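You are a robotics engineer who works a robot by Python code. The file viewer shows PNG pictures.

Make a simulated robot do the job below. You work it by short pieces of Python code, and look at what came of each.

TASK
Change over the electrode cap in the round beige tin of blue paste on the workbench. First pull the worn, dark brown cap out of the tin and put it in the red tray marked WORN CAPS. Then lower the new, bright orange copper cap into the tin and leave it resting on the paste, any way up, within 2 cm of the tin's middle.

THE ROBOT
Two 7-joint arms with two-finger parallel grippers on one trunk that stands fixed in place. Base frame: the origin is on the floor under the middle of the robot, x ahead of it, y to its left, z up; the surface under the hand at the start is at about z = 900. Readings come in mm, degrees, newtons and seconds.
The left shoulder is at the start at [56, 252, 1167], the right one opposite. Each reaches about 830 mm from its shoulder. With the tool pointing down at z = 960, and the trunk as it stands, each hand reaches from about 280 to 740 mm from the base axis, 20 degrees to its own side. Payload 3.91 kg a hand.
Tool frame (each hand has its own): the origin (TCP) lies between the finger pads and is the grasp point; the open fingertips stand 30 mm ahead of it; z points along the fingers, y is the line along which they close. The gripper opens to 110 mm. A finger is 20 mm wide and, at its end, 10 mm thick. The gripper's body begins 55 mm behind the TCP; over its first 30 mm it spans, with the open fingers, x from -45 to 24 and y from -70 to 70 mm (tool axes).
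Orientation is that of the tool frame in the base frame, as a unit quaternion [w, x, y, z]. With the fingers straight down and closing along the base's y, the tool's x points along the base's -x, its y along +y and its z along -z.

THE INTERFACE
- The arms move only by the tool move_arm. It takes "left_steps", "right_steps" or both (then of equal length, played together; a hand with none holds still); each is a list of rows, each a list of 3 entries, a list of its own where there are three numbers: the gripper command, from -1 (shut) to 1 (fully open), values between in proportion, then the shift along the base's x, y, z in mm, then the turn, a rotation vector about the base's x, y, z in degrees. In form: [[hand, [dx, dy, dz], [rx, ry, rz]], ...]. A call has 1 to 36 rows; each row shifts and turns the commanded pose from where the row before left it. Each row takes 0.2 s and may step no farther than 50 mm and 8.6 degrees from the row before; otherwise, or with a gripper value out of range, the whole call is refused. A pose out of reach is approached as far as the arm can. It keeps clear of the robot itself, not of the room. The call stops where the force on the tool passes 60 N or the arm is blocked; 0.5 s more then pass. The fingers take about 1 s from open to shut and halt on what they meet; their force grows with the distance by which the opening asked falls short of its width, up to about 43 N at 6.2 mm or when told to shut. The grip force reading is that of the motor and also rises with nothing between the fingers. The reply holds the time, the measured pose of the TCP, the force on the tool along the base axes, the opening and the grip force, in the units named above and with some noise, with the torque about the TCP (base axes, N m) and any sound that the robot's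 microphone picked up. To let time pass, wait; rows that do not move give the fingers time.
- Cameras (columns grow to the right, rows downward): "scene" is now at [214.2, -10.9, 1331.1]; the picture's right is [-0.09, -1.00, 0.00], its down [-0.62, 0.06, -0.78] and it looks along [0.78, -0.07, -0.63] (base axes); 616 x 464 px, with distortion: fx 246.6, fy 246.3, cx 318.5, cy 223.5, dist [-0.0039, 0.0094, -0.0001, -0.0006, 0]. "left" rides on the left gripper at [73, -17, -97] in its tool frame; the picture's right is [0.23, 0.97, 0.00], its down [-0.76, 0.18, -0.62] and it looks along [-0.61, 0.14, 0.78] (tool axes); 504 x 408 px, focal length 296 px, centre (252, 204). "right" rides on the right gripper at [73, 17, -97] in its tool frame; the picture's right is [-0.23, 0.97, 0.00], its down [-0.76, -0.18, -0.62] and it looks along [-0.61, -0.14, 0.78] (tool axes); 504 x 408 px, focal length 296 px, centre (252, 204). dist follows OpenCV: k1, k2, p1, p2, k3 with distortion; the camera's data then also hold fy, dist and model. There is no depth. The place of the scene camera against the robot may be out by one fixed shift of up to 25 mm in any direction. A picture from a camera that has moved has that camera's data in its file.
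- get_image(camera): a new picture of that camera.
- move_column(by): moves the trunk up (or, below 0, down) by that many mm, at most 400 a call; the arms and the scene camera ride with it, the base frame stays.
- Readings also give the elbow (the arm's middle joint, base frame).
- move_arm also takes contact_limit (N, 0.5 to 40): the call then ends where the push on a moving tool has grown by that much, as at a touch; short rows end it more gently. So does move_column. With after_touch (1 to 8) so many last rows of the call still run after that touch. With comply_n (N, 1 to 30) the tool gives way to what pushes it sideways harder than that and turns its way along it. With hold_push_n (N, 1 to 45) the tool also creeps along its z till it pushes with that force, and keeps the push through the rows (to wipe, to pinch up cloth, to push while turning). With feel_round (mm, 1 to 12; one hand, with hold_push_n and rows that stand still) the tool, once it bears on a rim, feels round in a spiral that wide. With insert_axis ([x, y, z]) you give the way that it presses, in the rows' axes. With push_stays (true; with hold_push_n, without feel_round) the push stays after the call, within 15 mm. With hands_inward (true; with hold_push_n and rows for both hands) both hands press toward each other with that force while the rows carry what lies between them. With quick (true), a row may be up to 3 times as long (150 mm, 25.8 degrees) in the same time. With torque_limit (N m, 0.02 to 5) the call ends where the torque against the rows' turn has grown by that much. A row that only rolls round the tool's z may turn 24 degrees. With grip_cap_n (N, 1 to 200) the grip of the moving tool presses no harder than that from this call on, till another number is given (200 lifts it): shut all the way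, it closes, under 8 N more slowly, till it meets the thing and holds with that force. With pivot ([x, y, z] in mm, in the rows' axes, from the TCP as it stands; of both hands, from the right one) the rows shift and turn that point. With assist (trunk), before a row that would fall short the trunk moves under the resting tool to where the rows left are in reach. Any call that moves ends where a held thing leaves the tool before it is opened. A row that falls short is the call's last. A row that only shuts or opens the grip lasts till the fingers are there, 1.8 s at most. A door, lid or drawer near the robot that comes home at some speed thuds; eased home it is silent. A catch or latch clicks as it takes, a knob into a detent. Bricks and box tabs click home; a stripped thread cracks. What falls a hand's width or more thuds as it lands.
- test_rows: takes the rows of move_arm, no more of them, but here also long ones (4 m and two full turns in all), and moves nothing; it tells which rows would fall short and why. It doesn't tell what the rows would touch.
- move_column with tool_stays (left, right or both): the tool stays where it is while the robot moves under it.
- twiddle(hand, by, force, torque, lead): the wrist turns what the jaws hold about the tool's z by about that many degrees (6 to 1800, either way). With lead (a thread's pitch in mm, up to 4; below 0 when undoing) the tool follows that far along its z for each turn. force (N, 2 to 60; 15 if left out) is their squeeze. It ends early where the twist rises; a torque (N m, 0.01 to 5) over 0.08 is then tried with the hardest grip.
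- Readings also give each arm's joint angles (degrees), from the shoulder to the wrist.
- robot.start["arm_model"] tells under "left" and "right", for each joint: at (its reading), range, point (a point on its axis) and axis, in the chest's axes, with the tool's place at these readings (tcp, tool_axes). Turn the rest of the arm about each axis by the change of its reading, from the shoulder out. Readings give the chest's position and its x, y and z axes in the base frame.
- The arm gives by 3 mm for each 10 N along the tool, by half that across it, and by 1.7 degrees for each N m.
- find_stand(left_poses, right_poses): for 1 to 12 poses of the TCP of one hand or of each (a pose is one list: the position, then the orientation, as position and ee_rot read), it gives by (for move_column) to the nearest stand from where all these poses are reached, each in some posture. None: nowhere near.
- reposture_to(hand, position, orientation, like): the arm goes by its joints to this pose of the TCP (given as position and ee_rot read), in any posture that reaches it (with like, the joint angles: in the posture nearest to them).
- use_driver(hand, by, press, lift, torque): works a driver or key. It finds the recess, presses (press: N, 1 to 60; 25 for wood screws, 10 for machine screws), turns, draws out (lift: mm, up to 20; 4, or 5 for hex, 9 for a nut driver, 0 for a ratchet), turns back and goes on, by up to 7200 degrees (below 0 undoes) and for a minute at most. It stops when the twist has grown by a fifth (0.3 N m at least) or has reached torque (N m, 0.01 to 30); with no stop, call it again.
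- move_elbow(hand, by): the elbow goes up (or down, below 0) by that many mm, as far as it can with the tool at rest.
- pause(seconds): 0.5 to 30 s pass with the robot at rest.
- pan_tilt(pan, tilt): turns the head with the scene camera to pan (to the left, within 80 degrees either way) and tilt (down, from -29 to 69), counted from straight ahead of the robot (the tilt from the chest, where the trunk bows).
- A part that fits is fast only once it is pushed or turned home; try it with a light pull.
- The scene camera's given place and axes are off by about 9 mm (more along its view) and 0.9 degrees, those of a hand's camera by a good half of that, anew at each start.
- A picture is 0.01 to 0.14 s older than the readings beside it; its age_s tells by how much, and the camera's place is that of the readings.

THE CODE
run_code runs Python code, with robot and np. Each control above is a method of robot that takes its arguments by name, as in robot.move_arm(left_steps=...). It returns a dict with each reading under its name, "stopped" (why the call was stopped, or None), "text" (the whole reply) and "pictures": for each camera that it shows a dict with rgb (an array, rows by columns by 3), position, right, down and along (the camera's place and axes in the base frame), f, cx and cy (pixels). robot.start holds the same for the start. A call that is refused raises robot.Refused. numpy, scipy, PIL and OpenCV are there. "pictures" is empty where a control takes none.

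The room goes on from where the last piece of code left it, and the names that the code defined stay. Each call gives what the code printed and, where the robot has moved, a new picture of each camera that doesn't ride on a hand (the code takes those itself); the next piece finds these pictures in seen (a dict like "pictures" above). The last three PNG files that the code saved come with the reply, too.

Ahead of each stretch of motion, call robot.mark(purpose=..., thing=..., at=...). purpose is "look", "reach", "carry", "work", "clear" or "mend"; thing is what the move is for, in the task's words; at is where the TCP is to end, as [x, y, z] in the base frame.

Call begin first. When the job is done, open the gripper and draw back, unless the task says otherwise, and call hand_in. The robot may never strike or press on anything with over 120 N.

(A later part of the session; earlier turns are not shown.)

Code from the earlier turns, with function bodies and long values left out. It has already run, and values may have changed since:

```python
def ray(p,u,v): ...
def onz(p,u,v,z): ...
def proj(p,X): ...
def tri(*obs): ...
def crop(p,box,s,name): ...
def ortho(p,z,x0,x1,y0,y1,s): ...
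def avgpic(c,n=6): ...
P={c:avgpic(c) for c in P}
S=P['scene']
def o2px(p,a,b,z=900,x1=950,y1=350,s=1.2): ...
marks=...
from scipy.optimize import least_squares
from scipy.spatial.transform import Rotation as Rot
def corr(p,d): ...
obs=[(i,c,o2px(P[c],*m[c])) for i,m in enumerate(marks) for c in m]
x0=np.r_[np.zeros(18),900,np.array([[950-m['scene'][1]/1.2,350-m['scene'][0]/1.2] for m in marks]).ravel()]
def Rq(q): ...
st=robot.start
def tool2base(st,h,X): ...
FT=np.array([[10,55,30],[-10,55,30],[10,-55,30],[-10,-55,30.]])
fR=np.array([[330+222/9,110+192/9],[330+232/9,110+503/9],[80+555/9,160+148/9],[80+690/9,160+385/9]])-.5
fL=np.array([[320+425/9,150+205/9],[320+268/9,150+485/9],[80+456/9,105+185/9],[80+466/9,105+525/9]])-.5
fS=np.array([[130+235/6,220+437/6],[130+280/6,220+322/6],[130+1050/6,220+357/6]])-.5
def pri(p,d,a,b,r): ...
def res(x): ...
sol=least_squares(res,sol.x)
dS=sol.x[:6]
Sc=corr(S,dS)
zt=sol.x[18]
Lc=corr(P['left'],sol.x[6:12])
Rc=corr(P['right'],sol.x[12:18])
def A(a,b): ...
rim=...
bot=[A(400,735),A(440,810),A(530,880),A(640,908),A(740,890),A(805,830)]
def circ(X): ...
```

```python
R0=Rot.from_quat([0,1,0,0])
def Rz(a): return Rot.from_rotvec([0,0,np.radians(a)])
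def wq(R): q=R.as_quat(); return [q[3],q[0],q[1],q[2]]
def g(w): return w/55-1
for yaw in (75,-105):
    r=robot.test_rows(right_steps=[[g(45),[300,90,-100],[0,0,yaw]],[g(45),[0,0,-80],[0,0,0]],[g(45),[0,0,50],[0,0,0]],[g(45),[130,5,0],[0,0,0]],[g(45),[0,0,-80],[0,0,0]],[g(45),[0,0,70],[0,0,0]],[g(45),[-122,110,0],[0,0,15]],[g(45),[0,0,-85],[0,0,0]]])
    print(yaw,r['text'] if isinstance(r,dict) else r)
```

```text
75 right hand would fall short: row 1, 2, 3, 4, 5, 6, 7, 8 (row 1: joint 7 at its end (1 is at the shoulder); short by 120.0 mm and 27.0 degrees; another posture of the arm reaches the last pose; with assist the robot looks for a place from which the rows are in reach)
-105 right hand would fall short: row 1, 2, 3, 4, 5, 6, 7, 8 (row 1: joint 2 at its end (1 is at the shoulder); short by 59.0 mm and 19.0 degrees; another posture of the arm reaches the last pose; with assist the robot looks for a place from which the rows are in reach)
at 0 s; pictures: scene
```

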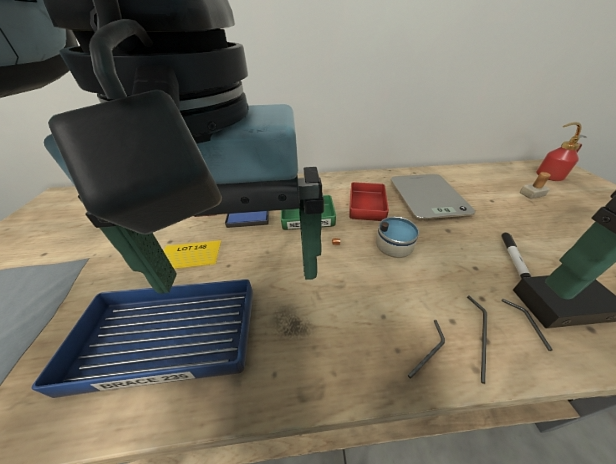

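```python
AM=st['arm_model']
def fk(h,q,s=None,full=False):
    s=s or st
    m=AM[h];R=np.eye(3);t=np.zeros(3);pts=[]
    for i in range(7):
        p=np.array(m['point'][i]);a=np.array(m['axis'][i]);a=a/np.linalg.norm(a)
        pts.append(R@p+t)
        Ri=Rot.from_rotvec(a*np.radians(q[i]-m['at'][i])).as_matrix()
        t=t+R@(p-Ri@p);R=R@Ri
    C=np.array(s['chest axes']).T;c=np.array(s['chest position'])
    pos=c+C@(R@np.array(m['tcp'])+t);Rt=C@R@np.array(m['tool_axes']).T
    if full: return pos,Rot.from_matrix(Rt),[c+C@p for p in pts]
    return pos,Rot.from_matrix(Rt)
def ik(h,pos,R,q0,s=None,w=0.02):
    rg=np.array(AM[h]['range'])
    def f(q):
        p,Rt=fk(h,q,s);return np.r_[p-pos,np.degrees((Rt*R.inv()).as_rotvec())*4,w*(q-q0)]
    so=least_squares(f,np.clip(q0,rg[:,0]+3,rg[:,1]-3),bounds=(rg[:,0]+2,rg[:,1]-2))
    return so.x,np.linalg.norm(so.fun[:6])
q0=np.array(st['right_joint angles'])
print(fk('right',q0)[0])
for yaw in (0,40,75,-60,-105):
    for pos in ([630,-188,978],[765,-185,960],[637,-75,930]):
        q,e=ik('right',np.array(pos),Rz(yaw)*R0,q0);print(yaw,pos,q,round(e,1),fk('right',q,full=True)[2][3])
def T(rows,h='right'):
    print(robot.test_rows(**{h+'_steps':rows})['text'])
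for yaw in (0,30,50,75,90,-60,-90,-105):
    print(yaw,end=' ');T([[g(45),[280,80,-90],[0,0,0]],[g(45),[20,10,-10],[0,0,yaw]],[g(45),[0,0,-80],[0,0,0]],[g(45),[0,0,50],[0,0,0]],[g(45),[130,5,0],[0,0,0]],[g(45),[0,0,-80],[0,0,0]],[g(45),[0,0,70],[0,0,0]],[g(45),[-122,110,0],[0,0,0]],[g(45),[0,0,-85],[0,0,0]]])
```

```text
[ 328.9 -280.6 1155.8]
0 [630, -188, 978] [ -64.   145.    86.5   79.8  -88.4   81.1 -135.3] 44.5 [ 345.7 -418.9 1176.2]
0 [765, -185, 960] [ -64.   145.    82.3   70.1  -88.2   64.6 -144.7] 134.5 [ 345.7 -419.1 1174. ]
0 [637, -75, 930] [ -64.   145.    79.7   90.7  -90.    64.  -124. ] 114.0 [ 345.6 -419.2 1172.7]
40 [630, -188, 978] [ -64.   145.    86.5   82.1  -90.5   81.2 -170. ] 47.1 [ 345.7 -418.9 1176.2]
40 [765, -185, 960] [ -64.   145.    81.9   75.4  -95.6   64.2 -170. ] 140.7 [ 345.7 -419.1 1173.8]
40 [637, -75, 930] [ -64.   145.    79.7   90.7  -90.    64.  -164. ] 114.0 [ 345.6 -419.2 1172.7]
75 [630, -188, 978] [ -51.9  145.    66.8   99.7  -99.9   66.4 -170. ] 120.5 [ 338.5 -420.8 1226.5]
75 [765, -185, 960] [ -58.   145.    67.1   88.1 -112.4   51.4 -170. ] 189.9 [ 343.2 -420.8 1196.8]
75 [637, -75, 930] [ -64.   145.    77.4  101.3 -106.4   62.1 -170. ] 138.8 [ 345.5 -419.4 1171.5]
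-60 [630, -188, 978] [-64.  145.   86.5  79.8 -88.4  81.1 -75.3] 44.5 [ 345.7 -418.9 1176.2]
-60 [765, -185, 960] [-64.  145.   82.3  70.1 -88.2  64.6 -84.7] 134.5 [ 345.7 -419.1 1174. ]
-60 [637, -75, 930] [-64.  145.   79.7  90.7 -90.   64.  -64. ] 114.0 [ 345.6 -419.2 1172.7]
-105 [630, -188, 978] [-64.  145.   86.5  79.7 -88.4  81.1 -30.3] 44.5 [ 345.7 -418.9 1176.2]
-105 [765, -185, 960] [-64.  145.   82.3  70.1 -88.2  64.6 -39.7] 134.5 [ 345.7 -419.1 1174. ]
-105 [637, -75, 930] [-64.  145.   79.7  90.7 -90.   64.  -19. ] 114.0 [ 345.6 -419.2 1172.7]
0 right hand would fall short: row 1, 2, 3, 4, 5, 6, 7, 8, 9 (row 1: joint 2 at its end (1 is at the shoulder); short by 34.0 mm and 0.0 degrees; another posture of the arm reaches the last pose; with assist the robot looks for a place from which the rows are in reach)
30 right hand would fall short: row 1, 2, 3, 4, 5, 6, 7, 8, 9 (row 1: joint 2 at its end (1 is at the shoulder); short by 34.0 mm and 0.0 degrees; another posture of the arm reaches the last pose; with assist the robot looks for a place from which the rows are in reach)
50 right hand would fall short: row 1, 2, 3, 4, 5, 6, 7, 8, 9 (row 1: joint 2 at its end (1 is at the shoulder); short by 34.0 mm and 0.0 degrees; another posture of the arm reaches the last pose; with assist the robot looks for a place from which the rows are in reach)
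75 right hand would fall short: row 1, 2, 3, 4, 5, 6, 7, 8, 9 (row 1: joint 2 at its end (1 is at the shoulder); short by 34.0 mm and 0.0 degrees; another posture of the arm reaches the last pose; with assist the robot looks for a place from which the rows are in reach)
90 right hand would fall short: row 1, 2, 3, 4, 5, 6, 7, 8, 9 (row 1: joint 2 at its end (1 is at the shoulder); short by 34.0 mm and 0.0 degrees; another posture of the arm reaches the last pose; with assist the robot looks for a place from which the rows are in reach)
-60 right hand would fall short: row 1, 2, 3, 4, 5, 6, 7, 8, 9 (row 1: joint 2 at its end (1 is at the shoulder); short by 34.0 mm and 0.0 degrees; another posture of the arm reaches the last pose; with assist the robot looks for a place from which the rows are in reach)
-90 right hand would fall short: row 1, 2, 3, 4, 5, 6, 7, 8, 9 (row 1: joint 2 at its end (1 is at the shoulder); short by 34.0 mm and 0.0 degrees; another posture of the arm reaches the last pose; with assist the robot looks for a place from which the rows are in reach)
-105 right hand would fall short: row 1, 2, 3, 4, 5, 6, 7, 8, 9 (row 1: joint 2 at its end (1 is at the shoulder); short by 34.0 mm and 0.0 degrees; another posture of the arm reaches the last pose; with assist the robot looks for a place from which the rows are in reach)
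at 0 s; pictures: scene
```

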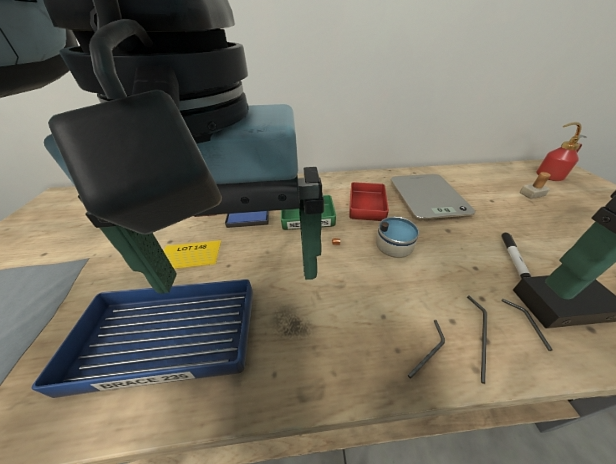

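```python
rng=np.random.default_rng(0)
def Ry(a): return Rot.from_rotvec([0,np.radians(a),0])
for yaw in (0,75,-105):
    for tp in ([765,-185,945],[785,-190,945]):
        poses=[[630,-188,978]+wq(Rz(yaw)*R0),tp+wq(Rz(yaw)*R0),[637,-75,930]+wq(Rz(yaw)*R0)]
        try: print(yaw,tp,robot.find_stand(right_poses=poses)['text'])
        except Exception as e: print(e)
qn=np.array([110,25,77,60,63,100,0.])
for yaw in (0,75,-105):
    for pos,tilt in (([610,-200,1060],0),([630,-188,978],0),([770,-186,940],25),([770,-186,940],35),([637,-75,930],0)):
        q,e=ik('right',np.array(pos),Ry(-tilt)*Rz(yaw)*R0,qn);print(yaw,pos,tilt,q,round(e,1),fk('right',q,full=True)[2][3])
```

```text
0 [765, -185, 945] by: None
0 [785, -190, 945] by: None
75 [765, -185, 945] by: None
75 [785, -190, 945] by: None
-105 [765, -185, 945] by: None
-105 [785, -190, 945] by: None
0 [610, -200, 1060] 0 [145.  -21.  145.   59.   42.8  78.5 163.2] 23.3 [ 339.7 -149.5 1309.9]
0 [630, -188, 978] 0 [134.8 -21.  145.   53.9  44.1  71.8 166. ] 18.7 [ 360.5 -149.5 1257.7]
0 [770, -186, 940] 25 [110.  -19.   95.5  27.4  90.1  58.7 170. ] 3.0 [ 379.6 -172.7 1142.6]
0 [770, -186, 940] 35 [123.9 -21.  140.3  45.9  59.7  32.5 160.5] 0.1 [ 372.7 -151.3 1200. ]
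0 [637, -75, 930] 0 [122.3 -21.  145.   33.7  48.5  75.6 170. ] 59.3 [ 373.1 -149.5 1189.5]
75 [610, -200, 1060] 0 [145.  -21.  145.   59.   42.8  78.5  88.2] 23.4 [ 339.7 -149.5 1309.9]
75 [630, -188, 978] 0 [134.8 -21.  145.   53.9  44.1  71.8  91. ] 18.7 [ 360.5 -149.5 1257.7]
75 [770, -186, 940] 25 [109.6 -16.8  94.3  22.5  89.3  59.4  98.4] 0.1 [ 382.4 -185.3 1140.9]
75 [770, -186, 940] 35 [123.9 -21.  140.3  45.9  59.7  32.5  85.6] 0.0 [ 372.7 -151.3 1200. ]
75 [637, -75, 930] 0 [109.4 -18.9  95.9   4.   82.9  89.4 119.9] 25.0 [ 379.5 -173.3 1139. ]
-105 [610, -200, 1060] 0 [145.  -21.  145.   59.   42.8  78.5 -91.8] 23.3 [ 339.7 -149.5 1309.9]
-105 [630, -188, 978] 0 [134.8 -21.  145.   53.9  44.1  71.8 -89. ] 18.7 [ 360.5 -149.5 1257.7]
-105 [770, -186, 940] 25 [109.7 -16.7  94.6  22.3  88.9  59.4 -81.5] 0.0 [ 382.5 -186.  1141. ]
-105 [770, -186, 940] 35 [ 90.2 -21.   39.7  45.9 141.5  66.  -86.3] 0.0 [ 356.4 -151.3 1060.8]
-105 [637, -75, 930] 0 [109.4 -18.9  96.3   4.   82.4  89.4 -60.1] 25.0 [ 379.5 -173.3 1138.8]
at 0 s; pictures: scene
```

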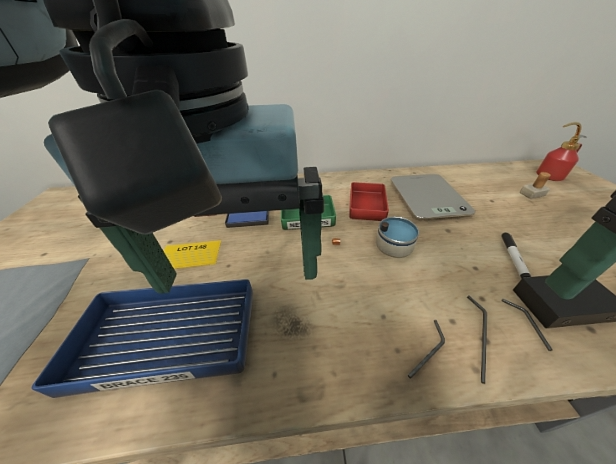

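```python
qn=np.array([120,30,-90,60,-70,90,-60.])
for yaw in (0,75,-105):
    for pos,tilt in (([560,-220,1100],0),([610,-200,1060],0),([630,-188,978],0),([770,-186,940],25),([770,-186,940],32),([770,-186,990],32),([637,-75,930],0)):
        q,e=ik('right',np.array(pos),Ry(-tilt)*Rz(yaw)*R0,qn);print(yaw,pos,tilt,q,round(e,1),fk('right',q,full=True)[2][3])
print()
for yaw in (0,-90,90):
    for pos,tilt in (([637,-75,930],0),([637,-75,930],15)):
        q,e=ik('left',np.array(pos),Ry(-tilt)*Rz(yaw)*R0,np.array(st['left_joint angles']));print(yaw,pos,tilt,q,round(e,1),fk('left',q,full=True)[2][3])
for yaw in (75,-105):
        poses=[[630,-188,978]+wq(Rz(yaw)*R0),[770,-186,940]+wq(Ry(-28)*Rz(yaw)*R0),[637,-75,930]+wq(Rz(yaw)*R0)]
        print(yaw,robot.find_stand(right_poses=poses)['text'])
```

```text
0 [560, -220, 1100] 0 [ 127.2   36.   -89.5   82.8  -80.1   99.6 -132.2] 0.0 [ 335.2 -423.7 1233.5]
0 [610, -200, 1060] 0 [ 124.    27.4  -93.2   68.6  -82.    94.8 -138.7] 0.0 [ 360.6 -379.3 1220.1]
0 [630, -188, 978] 0 [ 117.3   23.5  -96.9   62.8  -84.6   86.7 -141. ] 0.0 [ 372.8 -357.9 1182.8]
0 [770, -186, 940] 25 [ 111.     4.6 -101.9   22.5  -88.4   59.2 -159.6] 0.1 [ 389.5 -250.1 1144.7]
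0 [770, -186, 940] 32 [ 112.8   12.9 -105.4   41.1  -96.8   51.5 -144.9] 0.0 [ 386.8 -298.6 1153.2]
0 [770, -186, 990] 32 [ 117.1   14.  -103.7   43.3  -95.9   56.1 -145.5] 0.0 [ 385.9 -304.8 1179. ]
0 [637, -75, 930] 0 [ 112.8    5.8  -98.9   47.9  -84.6   82.7 -138.1] 0.0 [ 390.  -256.5 1156.2]
75 [560, -220, 1100] 0 [ 119.8   37.7  -78.2  102.2  -90.   104.3 -170. ] 110.3 [ 335.2 -432.8 1202.5]
75 [610, -200, 1060] 0 [ 135.7   32.5 -110.    98.6  -90.    77.2 -170. ] 122.4 [ 334.4 -407.6 1267.5]
75 [630, -188, 978] 0 [ 140.9   22.5 -134.8   96.4  -90.    51.6 -170. ] 114.5 [ 346.4 -360.3 1292. ]
75 [770, -186, 940] 25 [ 130.4   11.5 -145.    68.7 -104.2   29.1 -170. ] 82.9 [ 378.8 -302.3 1237.6]
75 [770, -186, 940] 32 [ 129.6   11.4 -145.    66.9 -106.9   27.6 -170. ] 59.5 [ 379.8 -301.8 1233.1]
75 [770, -186, 990] 32 [ 135.4   12.3 -145.    70.8 -105.    29.3 -170. ] 66.7 [ 370.8 -306.5 1265. ]
75 [637, -75, 930] 0 [ 127.9   12.  -122.8   83.2  -90.    58.  -170. ] 98.9 [ 380.8 -297.  1231.7]
-105 [560, -220, 1100] 0 [130.7  35.8 -95.1  82.8 -76.9  96.6 -27.9] 0.0 [ 331.6 -423.2 1247.9]
-105 [610, -200, 1060] 0 [126.2  27.3 -97.1  68.6 -79.2  92.8 -34.1] 0.0 [ 359.1 -378.5 1229.5]
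-105 [630, -188, 978] 0 [118.6  23.3 -99.4  62.8 -82.6  85.4 -36.1] 0.0 [ 372.7 -357.1 1188.5]
-105 [770, -186, 940] 25 [ 111.1    4.5 -102.2   22.4  -88.    59.2  -54.7] 0.0 [ 389.5 -249.7 1144.8]
-105 [770, -186, 940] 32 [ 111.8   13.1 -102.4   41.1  -99.4   52.6  -40.1] 0.0 [ 386.4 -299.6 1149. ]
-105 [770, -186, 990] 32 [ 116.2   14.2 -101.2   43.3  -98.    57.   -40.7] 0.0 [ 385.9 -305.6 1175.2]
-105 [637, -75, 930] 0 [ 113.5    5.6 -100.9   47.9  -82.8   81.8  -33.2] 0.0 [ 390.1 -255.9 1159.8]

0 [637, -75, 930] 0 [ 109.1  -21.   -90.3   16.9  -92.9   83.1 -141.9] 20.1 [ 355.   104.1 1142. ]
0 [637, -75, 930] 15 [ 112.5  -14.2 -102.8   36.9  -92.7   72.3 -126.7] 0.0 [ 371.4  141.5 1153.4]
-90 [637, -75, 930] 0 [ 129.1   -6.  -126.7   75.8  -90.    49.2 -170. ] 129.4 [ 377.6  192.7 1236.1]
-90 [637, -75, 930] 15 [ 134.   -12.2 -137.6   74.6  -90.    40.2 -170. ] 84.3 [ 364.8  161.1 1257.1]
90 [637, -75, 930] 0 [109.1 -21.  -90.3  16.9 -92.9  83.1 -52. ] 20.2 [ 355.   104.1 1142. ]
90 [637, -75, 930] 15 [ 112.3  -14.2 -102.    36.9  -93.5   72.6  -36.8] 0.0 [ 371.3  141.5 1152.3]
75 by: -100.0
-105 by: -100.0
at 0 s; pictures: scene
```

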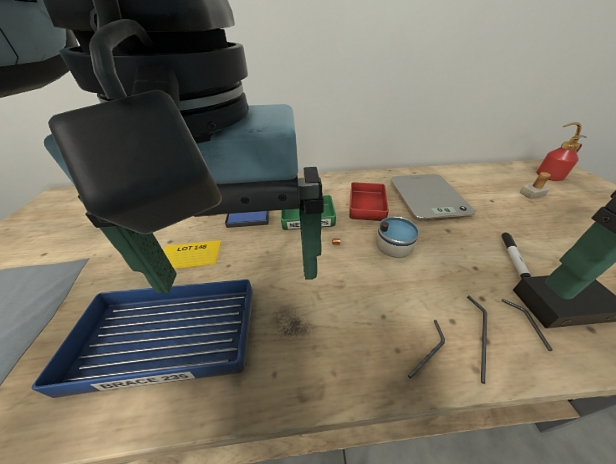

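```python
yaw=-105
print(robot.find_stand(right_poses=[[630,-188,978]+wq(Rz(yaw)*R0)])['text'],robot.find_stand(right_poses=[[637,-75,928]+wq(Rz(-90)*R0)])['text'])
for tipx in (760,785):
  for tilt in (10,15,20,25,30,35):
    R=Ry(-tilt)*Rz(yaw)*R0
    tcp=np.array([tipx,-175-(tipx-718)*0.24,915])-R.apply([0,0,30])
    q,e=ik('right',tcp,R,qn)
    print(tipx,tilt,tcp,robot.find_stand(right_poses=[list(tcp)+wq(R)])['text'],q,round(e,1))
```

```text
by: -100.0 by: -100.0
760 10 [ 754.8 -185.1  944.5] by: None [111.3  -0.7 -99.1  10.8 -83.9  72.8 -63.3] 21.3
760 15 [ 752.2 -185.1  944. ] by: None [ 111.1   -0.8 -100.9   10.8  -83.1   69.7  -62.8] 7.0
760 20 [ 749.7 -185.1  943.2] by: None [ 112.5    7.9 -101.6   29.8  -88.2   64.6  -51.3] 0.0
760 25 [ 747.3 -185.1  942.2] by: -100.0 [ 113.    14.1 -101.7   43.4  -95.4   59.8  -41.7] 0.0
760 30 [ 745.  -185.1  941. ] by: -100.0 [ 112.5   18.2 -100.9   52.4 -103.5   56.3  -33.9] 0.0
760 35 [ 742.8 -185.1  939.6] by: -100.0 [ 110.9   21.5  -98.9   59.3 -112.9   54.1  -26.9] 0.0
785 10 [ 779.8 -191.1  944.5] by: None [111.    0.1 -96.8  10.8 -86.4  70.  -63.9] 40.4
785 15 [ 777.2 -191.1  944. ] by: None [110.8  -0.1 -99.   10.8 -85.   66.8 -63.5] 26.2
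785 20 [ 774.7 -191.1  943.2] by: None [ 110.5   -0.3 -100.7   10.8  -84.3   63.5  -62.9] 12.3
785 25 [ 772.3 -191.1  942.2] by: None [ 110.9    3.5 -102.    19.2  -86.8   59.4  -57.2] 0.1
785 30 [ 770.  -191.1  941. ] by: -100.0 [ 111.9   12.1 -102.4   37.8  -96.1   54.2  -43.9] 0.0
785 35 [ 767.8 -191.1  939.6] by: -100.0 [ 111.4   16.5 -101.5   47.5 -105.5   50.7  -34.8] 0.0
at 0 s; pictures: scene
```

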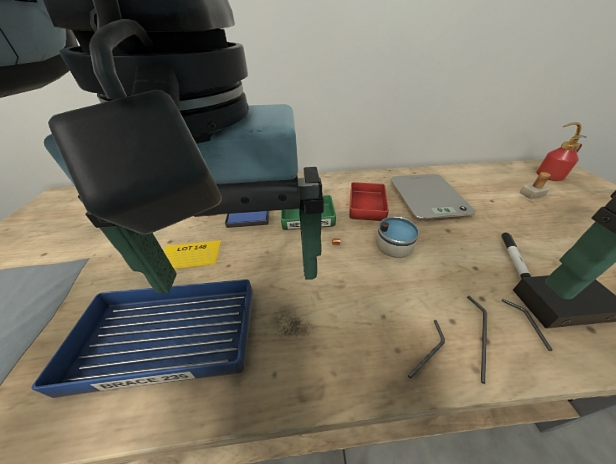

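```python
for pos,yaw in (([329,-280,1157],0),([500,-220,1050],0),([500,-220,1050],-105),([610,-200,1060],-105),([630,-188,1040],-105),([630,-188,978],0),([600,-188,978],-105)):
    print(pos,yaw,robot.find_stand(right_poses=[pos+wq(Rz(yaw)*R0)])['text'])
cur=np.array(st['right_position'])
for pos,R in (([630,-188,978],Rz(-105)),([637,-75,928],Rz(-90)),([750,-185,943],Ry(-20)*Rz(-105)),([747,-185,942],Ry(-25)*Rz(-105))):
    T([[0,list(np.array(pos)-cur),list(np.degrees(R.as_rotvec()))]])
```

```text
[329, -280, 1157] 0 by: 0.0
[500, -220, 1050] 0 by: 0.0
[500, -220, 1050] -105 by: 0.0
[610, -200, 1060] -105 by: 0.0
[630, -188, 1040] -105 by: 0.0
[630, -188, 978] 0 by: -100.0
[600, -188, 978] -105 by: -100.0
right hand would fall short: row 1 (row 1: joint 1, 2 at its end (1 is at the shoulder); short by 59.0 mm and 17.0 degrees; another posture of the arm reaches the last pose; with assist the robot looks for a place from which the rows are in reach)
right hand would fall short: row 1 (row 1: joint 2 at its end (1 is at the shoulder); short by 164.0 mm and 34.0 degrees; another posture of the arm reaches the last pose; with assist the robot looks for a place from which the rows are in reach)
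right hand would fall short: row 1 (row 1: joint 2 at its end (1 is at the shoulder); short by 119.0 mm and 27.0 degrees; another posture of the arm reaches the last pose; with assist the robot looks for a place from which the rows are in reach)
right hand would fall short: row 1 (row 1: joint 1, 2 at its end (1 is at the shoulder); short by 99.0 mm and 21.0 degrees; another posture of the arm reaches the last pose; with assist the robot looks for a place from which the rows are in reach)
at 0 s; pictures: scene
```

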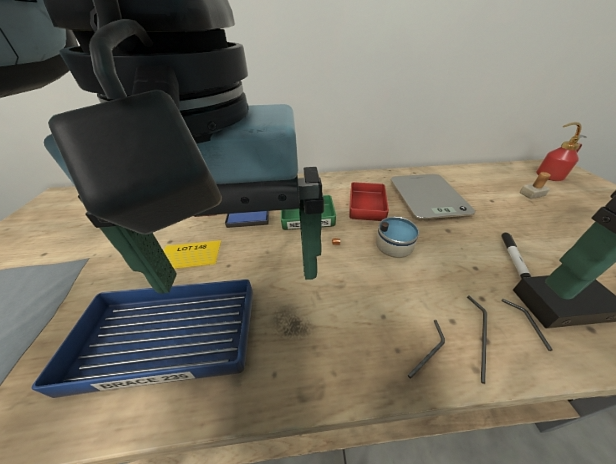

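```python
tgt=np.array([625,-185,1075.]);Rg=Rz(-105)*R0
for like in ([126,27,-97,68,-79,93,-34],[110,27,-70,68,-90,100,-34]):
    q1,e=ik('right',tgt,Rg,np.array(like,float));print(q1,e)
    for s in np.linspace(0,1,9):
        p,R,pts=fk('right',q0+(q1-q0)*s,full=True);print(round(s,2),p,R.apply([0,0,1])*100,pts[3])
```

```text
[126.8  22.5 -96.6  61.3 -78.7  94.5 -36.5] 0.0023041409458084442
0.0 [ 328.9 -280.6 1155.8] [   0.1   -0.  -100. ] [ 121.7 -507.9 1371.8]
0.12 [ 360.4 -358.2 1169.7] [ 11.7  19.2 -97.4] [  76.7 -552.8 1311.7]
0.25 [ 384.7 -417.7 1147.8] [ 19.1  37.2 -90.8] [  65.6 -579.1 1236.5]
0.38 [ 418.9 -437.2 1101.4] [ 19.7  52.5 -82.8] [  91.4 -584.8 1164.7]
0.5 [ 465.9 -410.2 1053.5] [ 13.   62.6 -76.9] [ 147.5 -569.6 1113.9]
0.62 [ 515.7 -348.3 1022.3] [  1.4  64.2 -76.7] [ 220.  -535.1 1096.2]
0.75 [ 558.  -275.6 1013.9] [ -9.   54.3 -83.5] [ 291.1 -484.5 1115.1]
0.88 [ 592.4 -216.6 1029. ] [-11.   32.  -94.1] [ 344.  -422.1 1165.5]
1.0 [ 625. -185. 1075.] [   0.    0. -100.] [ 367.5 -352.4 1235.2]
[116.2  21.8 -75.   61.3 -95.8 105.1 -36. ] 0.0027537047990980066
0.0 [ 328.9 -280.6 1155.8] [   0.1   -0.  -100. ] [ 121.7 -507.9 1371.8]
0.12 [ 363.  -360.5 1174.4] [ 13.7  15.2 -97.9] [  79.6 -552.5 1311.9]
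0.25 [ 387.1 -427.4 1157.5] [ 22.1  29.2 -93. ] [  68.2 -578.8 1237.6]
0.38 [ 418.6 -458.8 1113.4] [ 23.9  41.9 -87.6] [  90.6 -584.9 1164.9]
0.5 [ 463.8 -445.2 1063.5] [ 18.8  51.5 -83.6] [ 142.2 -570.4 1109.5]
0.62 [ 516.  -392.5 1028.2] [  8.7  54.5 -83.4] [ 211.5 -536.3 1082.9]
0.75 [ 563.2 -318.4 1017.7] [ -1.8  47.5 -88. ] [ 283.2 -485.5 1090.1]
0.88 [ 599.3 -244.2 1033.2] [ -6.4  28.7 -95.6] [ 341.8 -421.6 1128.2]
1.0 [ 625. -185. 1075.] [   0.    0. -100.] [ 375.2 -349.1 1188. ]
at 0 s; pictures: none, as the robot has not moved
```

```python
tgt=np.array([625,-180,1110.])
q1,e=ik('right',tgt,Rg,np.array([122,27,-88,68,-85,96,-34.]));print(q1)
robot.mark(purpose='reach',thing='worn, dark brown cap',at=[631,-185,977])
r=robot.reposture_to(hand='right',position=list(tgt),orientation=wq(Rg),like=list(q1))
print(r['text']);last=r
# right camera in the tool frame (corrected)
Rt0=Rq(st['right_ee_rot']);p0=np.array(st['right_position'])
def camrel(p,pc):
    M=np.stack([p['right'],p['down'],p['along']],1);Mc=np.stack([pc['right'],pc['down'],pc['along']],1)
    return M.T@(pc['position']-p['position']),M.T@Mc
relR=camrel(P['right'],Rc);relS=camrel(S,Sc)
def app(p,rel):
    M=np.stack([p['right'],p['down'],p['along']],1);q=dict(p);q['position']=p['position']+M@rel[0];Mc=M@rel[1]
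    q['right'],q['down'],q['along']=Mc.T;return q
V=[avgpic('right')];VS=[r]
crop(V[0],(0,0,504,408),2,'r.png')
```

```text
[125.9  20.7 -87.7  58.  -83.7 101.5 -36.8]
t: 5.0
left_position: [360.3, 62.6, 1176.3]
left_ee_rot: [0.0, 0.0, 1.0, -0.001]
left_force: [-0.7, -0.5, 0.2]
left_wrist_torque: [-0.02, -0.02, -0.01]
left_width: 109.9
left_finger_force: 0.1
left_joint angles: [134.9, 24.2, -76.9, 111.7, -63.4, 102.0, -87.3]
left_elbow: [346.7, 365.3, 1286.7]
right_position: [624.5, -180.3, 1109.8]
right_ee_rot: [-0.003, 0.795, 0.607, 0.002]
right_force: [0.1, -0.1, 0.8]
right_wrist_torque: [0.0, 0.0, -0.02]
right_width: 110.0
right_finger_force: 0.0
right_joint angles: [125.1, 20.8, -86.5, 58.0, -84.6, 101.9, -36.6]
right_elbow: [371.3, -342.8, 1233.6]
trunk travel left (down, up): [-428.0, 86.0]
chest position: [36.8, 0.6, 1176.1]
chest axes: [[0.9161, 0.0, -0.401], [0.0, 1.0, 0.0], [0.401, 0.0, 0.9161]]
head pan, tilt: [-5.4, 38.8]
at 5 s; pictures: scene, r.png
```

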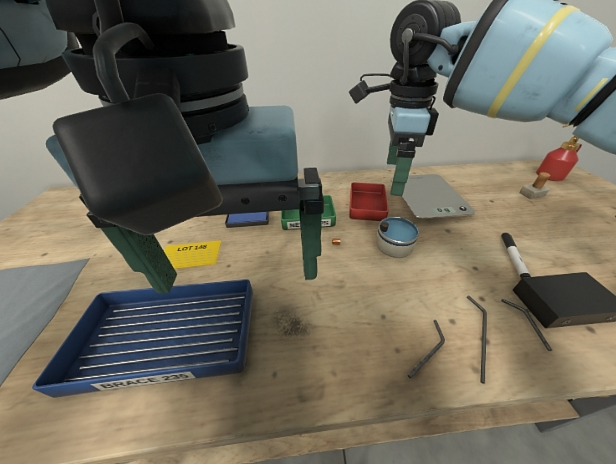

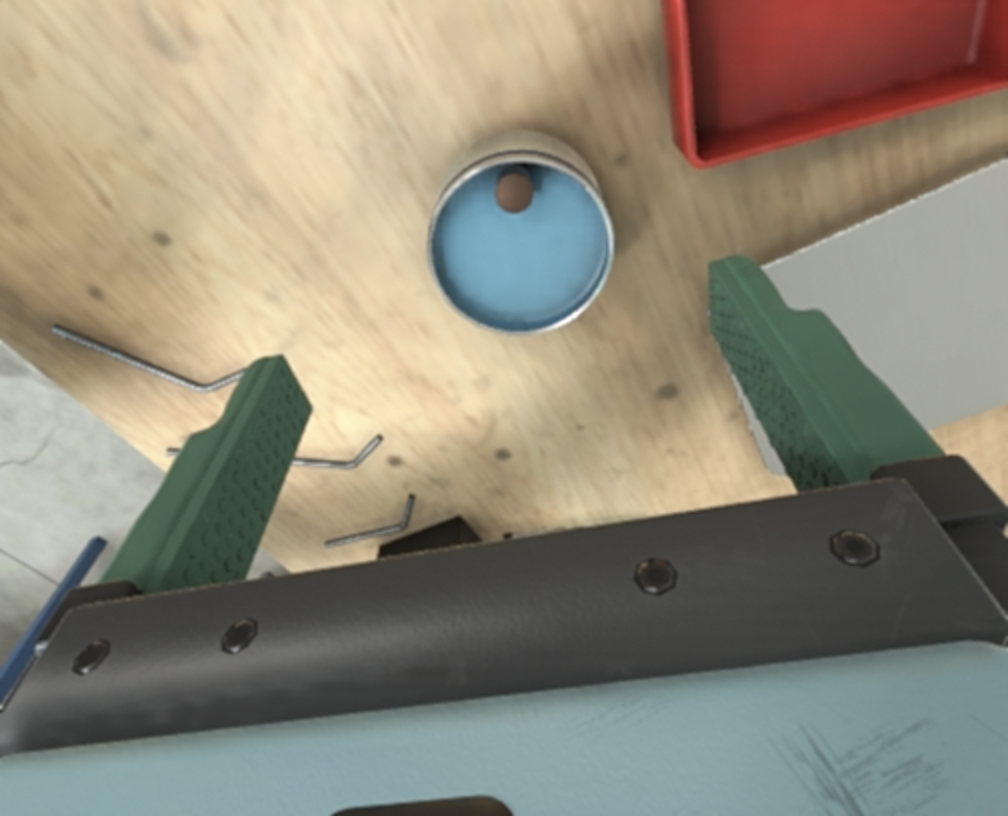

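```python
def rel_of(d): return d[:3],Rot.from_rotvec(np.radians(d[3:6])).as_matrix()
S1=avgpic('scene')
H=lambda a,b:np.array([a/2-.5,b/2-.5])
OB=[(i,c,P[c],uv) for i,c,uv in obs]+[(i,'right',V[0],H(*u)) for i,u in {0:(162,238),1:(96,293),8:(667,391),9:(503,454),10:(394,461)}.items()]
def res(x):
    rel={c:rel_of(x[6*j:6*j+6]) for j,c in enumerate(['scene','left','right'])}
    z=x[18];pts=x[19:].reshape(-1,2)
    r=[(proj(app(p,rel[c]),np.r_[pts[i],z])[0]-uv)/0.6 for i,c,p,uv in OB]
    r+=[((proj(app(P['right'],rel['right']),tool2base(st,'right',FT))-fR)/0.8).ravel(),((proj(app(P['left'],rel['left']),tool2base(st,'left',FT))-fL)/0.8).ravel(),((proj(app(S,rel['scene']),tool2base(st,'left',FT[:3]))-fS)/0.8).ravel()]
    return np.concatenate(r+[x[0:3]/15,x[3:6]/0.7,x[6:12]/[3,3,6,.4,.4,.4],x[12:18]/[3,3,6,.4,.4,.4],[(z-900)/8]])
so=least_squares(res,np.r_[np.zeros(18),sol.x[18:]]);print(np.round(so.x[:19],2).tolist(),so.cost);print(so.fun[-51:])
relS,relL,relR=[rel_of(so.x[6*j:6*j+6]) for j in range(3)];zt=so.x[18]
Sc=app(S,relS);V0=app(V[0],relR)
print('cap top',tri((Sc,*A(497,542)),(V0,*H(514,192))))
print('new',onz(Sc,335.8,240.8,zt+8),onz(app(P['left'],relL),128.5,215.5,zt+8))
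crop(V[0],(205,55,315,175),8,'r.png')
crop(S1,(340,130,450,265),7,'a.png')
```

```text
[-20.33, 8.16, 12.96, -1.29, 0.49, 0.76, 1.16, -2.13, 3.85, -0.06, -0.14, 0.18, 3.16, -3.04, -8.83, 0.18, -0.05, 0.33, 898.2] 18.888268345407564
[-0.1 -0.5 -0.  -1.1  0.   0.7 -0.2  0.3  0.2  0.1 -0.3 -1.3 -0.6 -0.3
 -0.1 -0.5  1.3  2.7 -0.3  0.1 -0.5  0.8  0.5 -1.4  0.4  0.6 -0.6 -0.2
  0.3 -0.7 -0.3  0.5 -1.4  0.5  0.9 -1.8  0.7  1.1  0.4 -0.7  0.6 -0.2
 -0.3  0.5  1.1 -1.  -1.5  0.5 -0.1  0.8 -0.2]
cap top (array([ 630.8, -186.1,  954. ]), [0.05, 0.05])
new [637.1 -76.4 906.2] [636.2 -77.3 906.2]
at 5 s; pictures: r.png, a.png
```

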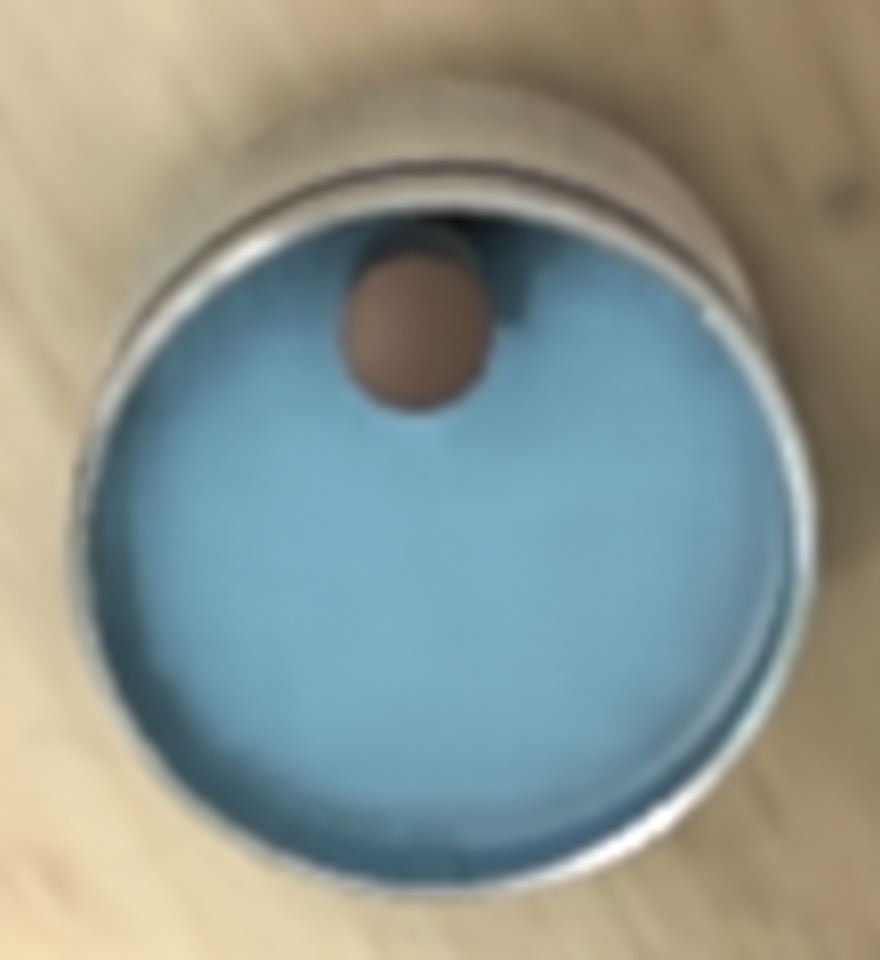

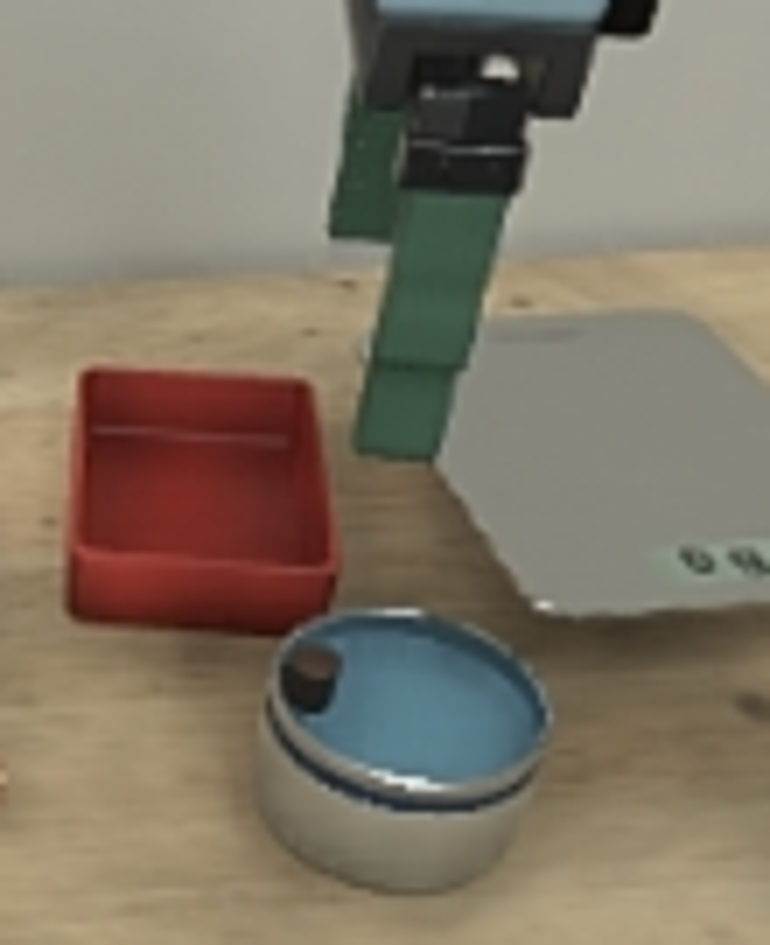

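```python
B=lambda a,b:(205+a/8-.5,55+b/8-.5)
rimV=[B(*u) for u in [(440,198),(250,252),(110,410),(78,540),(130,740),(280,860),(440,890),(650,825),(785,650),(808,530),(770,385),(640,252)]]
rimS=[A(430,570),A(455,512),A(520,474),A(620,465),A(720,480),A(808,538),A(864,630),A(818,715),A(700,745),A(580,722),A(480,658)]
def fitc(sets,x0):
    def f(x): return np.concatenate([[np.linalg.norm(onz(p,*u,x[2])[:2]-x[:2])-x[3] for u in us] for p,us in sets])
    s=least_squares(f,x0);return s.x,np.std(s.fun)
print('rim',fitc([(V0,rimV),(Sc,rimS)],[623,-216,945,44]))
print('cap',circ([onz(V0,*B(*u),952) for u in [(340,330),(417,252),(493,330),(417,411),(362,385),(472,385)]]))
S1c=app(S1,relS)
print(proj(S1c,tool2base(last,'right',FT)),[(340+a/7-.5,130+b/7-.5) for a,b in [(329,237),(353,455),(436,462)]])
def state(r,h='right'): return np.array(r[h+'_position']),Rq(r[h+'_ee_rot'])
cmdp,cmdR=np.array([625,-180,1110.]),Rg
def rows_to(p0,R0_,p1,R1,n,w0,w1=None,ease=True):
    w1=w0 if w1 is None else w1
    s=np.linspace(0,1,n+1)
    e=0.5*s+0.5*(3*s**2-2*s**3) if ease else s
    rv=np.degrees((R1*R0_.inv()).as_rotvec());d=np.array(p1,float)-p0
    return [[float(g(w0+(w1-w0)*s[i+1])),list(d*(e[i+1]-e[i])),list(rv*(e[i+1]-e[i]))] for i in range(n)]
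def show(r): print({k:r[k] for k in ['t','stopped','right_position','right_ee_rot','right_force','right_wrist_torque','right_width','right_finger_force','right_joint angles','chest position']},[l for l in r['text'].split('\n') if not l.startswith(('left','right','t:','trunk','chest','head'))])
p,R=state(last)
robot.mark(purpose='reach',thing='worn, dark brown cap',at=[630,-188,976])
last=robot.move_arm(right_steps=rows_to(p,R,[630.3,-188,1003],Rg,6,100,32));show(last)
V.append(avgpic('right'));VS.append(last);S2=avgpic('scene')
crop(V[1],(0,0,504,408),2,'r.png');crop(S2,(340,160,450,265),8,'a.png')
```

```text
rim (array([ 618.7, -215.1,  947.2,   43.3]), np.float64(0.6083246536043277))
cap (array([ 630.4, -187.2]), np.float64(8.418843558985246))
[[386.7 163.3]
 [396.5 164. ]
 [390.1 191.3]
 [401.7 192.3]] [(386.5, 163.35714285714286), (389.92857142857144, 194.5), (401.7857142857143, 195.5)]
{'t': 6.6, 'stopped': None, 'right_position': [630.6, -187.3, 1002.7], 'right_ee_rot': [0.002, 0.793, 0.609, -0.003], 'right_force': [0.0, 0.2, -0.9], 'right_wrist_torque': [0.03, 0.0, 0.03], 'right_width': 31.4, 'right_finger_force': 0.0, 'right_joint angles': [115.8, 23.3, -89.2, 62.2, -89.1, 92.8, -36.2], 'chest position': [37.0, 0.5, 1176.1]} []
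at 7 s; pictures: scene, r.png, a.png
```

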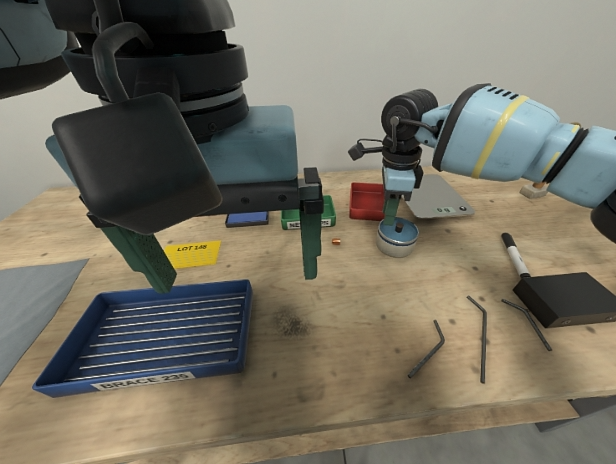

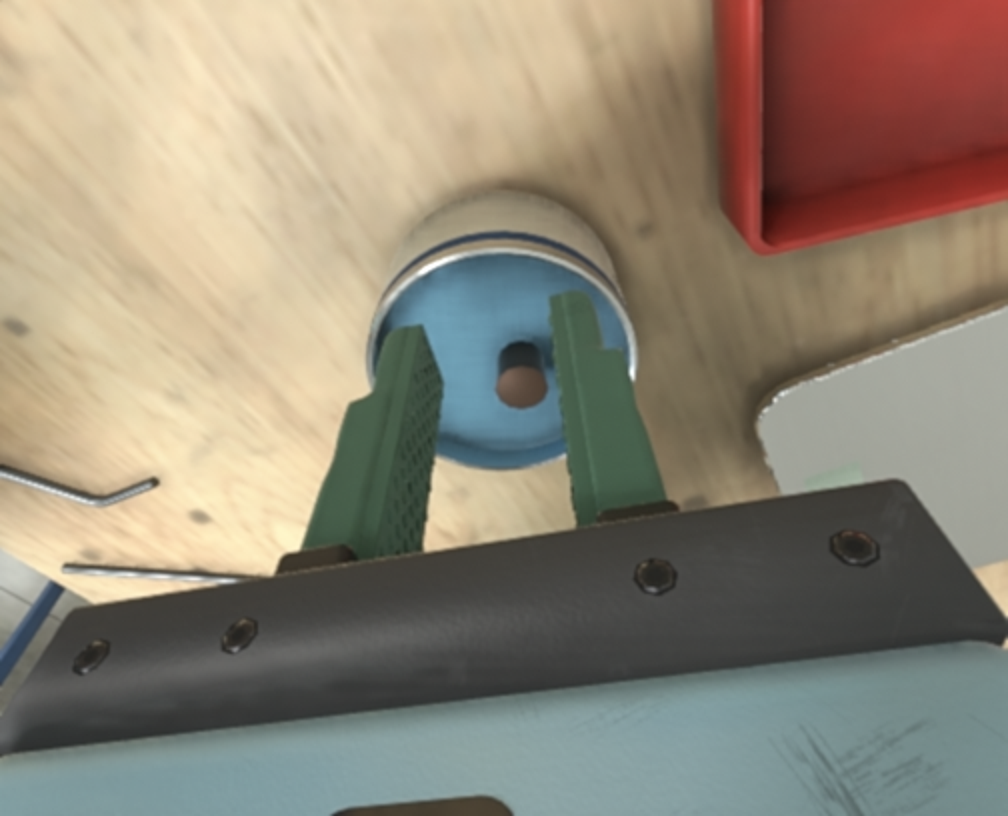

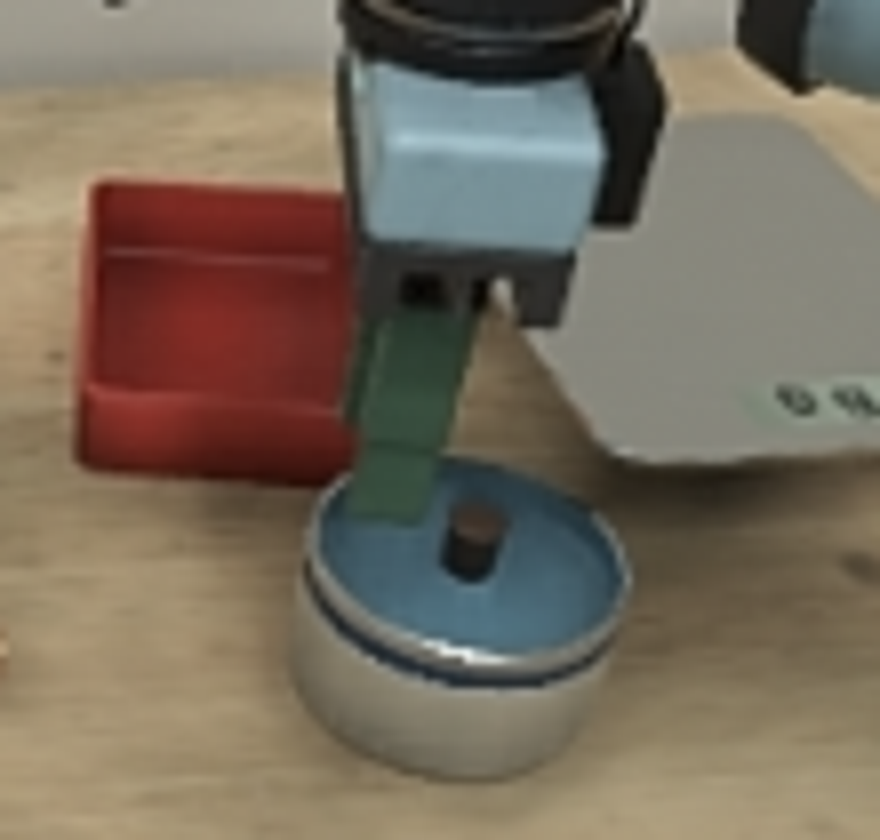

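```python
import time
time.sleep(1)
Vb=avgpic('right');S2b=avgpic('scene')
print('change',np.abs(Vb['rgb'].astype(float)-V[1]['rgb'])[160:215,235:285].mean())
V1=app(Vb,relR);S2c=app(S2b,relS)
crop(Vb,(170,85,330,245),6,'r.png');crop(S2b,(365,205,430,265),14,'a.png')
print('cap top',tri((S2c,340+479/8-.5,160+524/8-.5),(V1,*H(521,386))))
```

```text
change 1.4572121212121212
cap top (array([ 623.7, -218.6,  953.8]), [0.26, 0.26])
at 7 s; pictures: r.png, a.png
```

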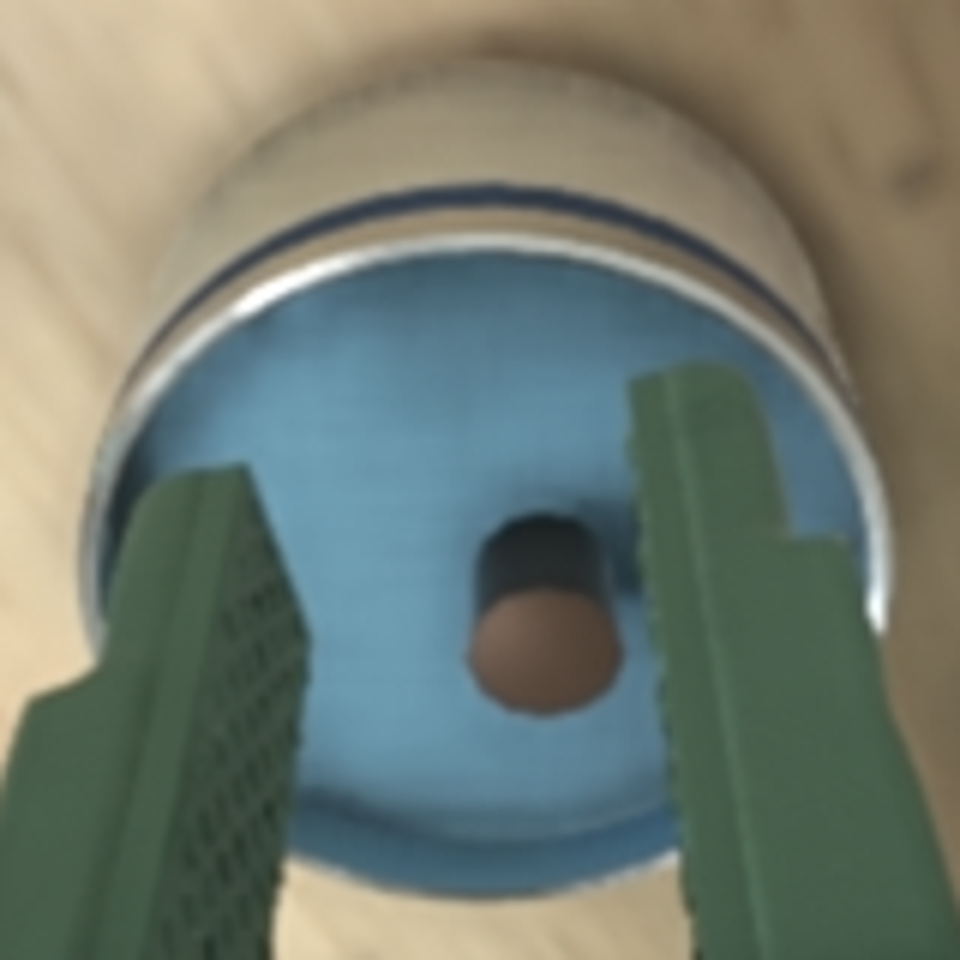

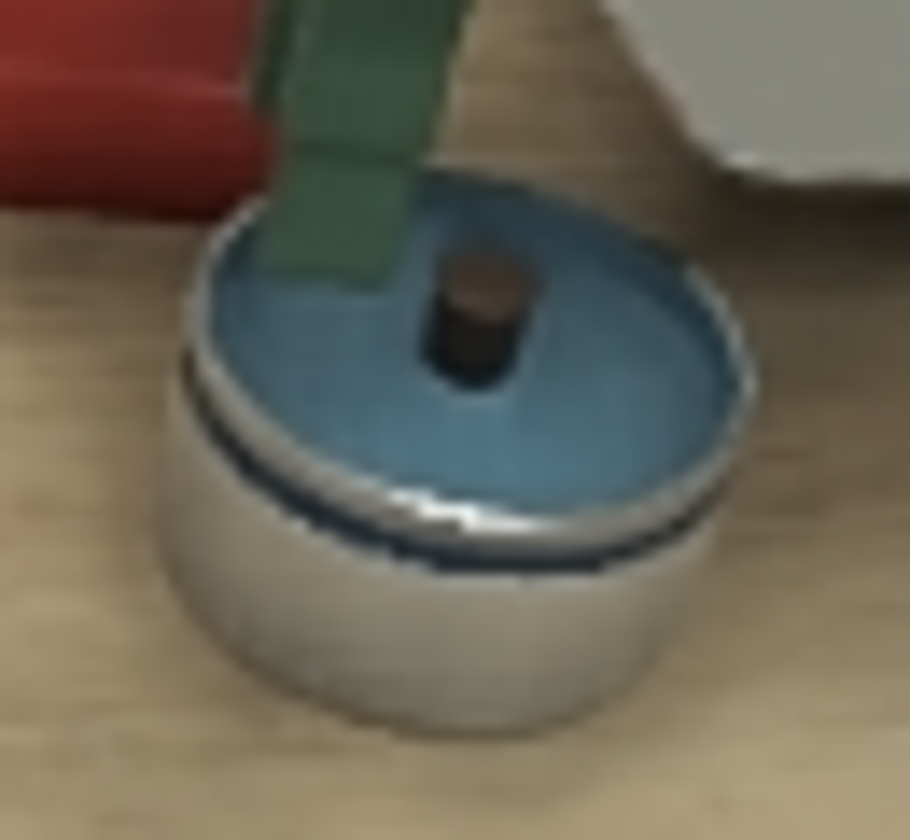

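```python
Cc=lambda a,b:(170+a/6-.5,85+b/6-.5)
rimV1=[Cc(*u) for u in [(490,240),(280,285),(140,400),(92,560),(300,856),(500,894),(660,860),(880,590),(830,420),(700,295)]]
print(fitc([(V0,rimV),(V1,rimV1),(Sc,rimS)],[623,-216,945,44]),fitc([(V0,rimV),(V1,rimV1)],[623,-216,945,44]),fitc([(Sc,rimS),(V1,rimV1)],[623,-216,945,44]))
for z in (951,953,955): print(z,'shoulder',circ([onz(V1,*Cc(*u),z) for u in [(468,650),(545,587),(622,650),(545,715),(490,697),(600,697)]]))
for z in (936,938,940,942): print(z,'base front',onz(V1,*Cc(541,513),z),'paste edge r',[round(np.linalg.norm(onz(V1,*Cc(*u),z)[:2]-[619,-215]),1) for u in [(320,800),(500,842),(650,805)]])
w=last['right_width']/2
print(proj(V1,tool2base(last,'right',np.array([[10,w,30],[10,-w,30],[-10,-w,30]]))),Cc(628,378),Cc(245,463),Cc(310,638))
print('tray corner',tri((V1,*H(762,247)),(V0,*H(699,161)),(Sc,*A(527,398))))
print([onz(V1,*H(*u),933) for u in [(759,0),(760,230),(790,249),(1008,200)]],[onz(V0,*H(*u),933) for u in [(682,0),(720,160),(1008,84)]])
print([onz(Sc,*A(*u),933) for u in [(113,372),(532,402),(128,80),(490,97)]])
```

```text
(array([ 618.4, -215.3,  947.5,   43.2]), np.float64(0.6088897103919034)) (array([ 619. , -214.4,  949.6,   42.6]), np.float64(0.28355732215544877)) (array([ 618.2, -215.1,  947.7,   43.2]), np.float64(0.6946436633445572))
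951 shoulder (array([ 622.7, -221.5]), np.float64(8.604719071280295))
953 shoulder (array([ 623.3, -220.1]), np.float64(8.494304986123318))
955 shoulder (array([ 624. , -218.8]), np.float64(8.383890900961196))
936 base front [ 626.5 -213.8  936. ] paste edge r [np.float64(44.1), np.float64(46.0), np.float64(44.7)]
938 base front [ 627.1 -212.7  938. ] paste edge r [np.float64(42.5), np.float64(44.1), np.float64(43.0)]
940 base front [ 627.6 -211.6  940. ] paste edge r [np.float64(40.8), np.float64(42.3), np.float64(41.3)]
942 base front [ 628.1 -210.4  942. ] paste edge r [np.float64(39.2), np.float64(40.4), np.float64(39.7)]
[[270.7 143.8]
 [210.9 156.7]
 [222.2 187.6]] (274.1666666666667, 147.5) (210.33333333333334, 161.66666666666669) (221.16666666666666, 190.83333333333331)
tray corner (array([ 708. , -222. ,  930.2]), [0.51, 0.8, 0.31])
[array([ 721.3, -156.8,  933. ]), array([ 707.9, -215.1,  933. ]), array([ 714.7, -225.6,  933. ]), array([ 774.5, -240.7,  933. ])] [array([ 720.1, -158.4,  933. ]), array([ 716.4, -224.2,  933. ]), array([ 831.2, -252. ,  933. ])]
[array([ 725.6, -126.7,  933. ]), array([ 702.8, -221.3,  933. ]), array([ 857.2, -158.4,  933. ]), array([ 836.9, -254.2,  933. ])]
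at 7 s; pictures: none, as the robot has not moved
```

```python
cmd=[np.array([630.3,-188,1003.]),Rg]
def path_rows(pts,ws,Rs=None):
    rows=[];p,R=cmd
    for i,(q,w) in enumerate(zip(pts,ws)):
        Rn=R if Rs is None else Rs[i]
        rows.append([float(g(w)),[float(a) for a in np.array(q)-p],[float(a) for a in np.degrees((Rn*R.inv()).as_rotvec())]]);p=np.array(q,float);R=Rn
    return rows,[p,R]
def go(pts,ws,Rs=None,**k):
    global last,cmd
    if np.isscalar(ws): ws=[ws]*len(pts)
    rows,c=path_rows(pts,ws,Rs)
    last=robot.move_arm(right_steps=rows,**k);show(last)
    cmd=c if last['stopped'] is None else list(state(last))
robot.mark(purpose='reach',thing='worn, dark brown cap',at=[623.3,-219.3,974])
go([[628.8,-195,1002],[626,-207,1000],[623.9,-216.5,996],[623.3,-219.3,990],[623.3,-219.3,983],[623.3,-219.3,977.5],[623.3,-219.3,974]],32)
V.append(avgpic('right'));VS.append(last);S3=avgpic('scene')
crop(V[-1],(130,85,370,300),4,'r.png');crop(S3,(365,195,430,265),12,'a.png')
```

```text
{'t': 8.4, 'stopped': None, 'right_position': [623.1, -218.6, 974.1], 'right_ee_rot': [0.001, 0.793, 0.609, -0.002], 'right_force': [0.0, -0.1, 0.5], 'right_wrist_torque': [0.02, -0.02, 0.02], 'right_width': 31.4, 'right_finger_force': 0.1, 'right_joint angles': [114.5, 28.3, -91.9, 66.4, -88.9, 89.2, -37.0], 'chest position': [38.2, 0.4, 1174.6]} []
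at 8 s; pictures: scene, r.png, a.png
```

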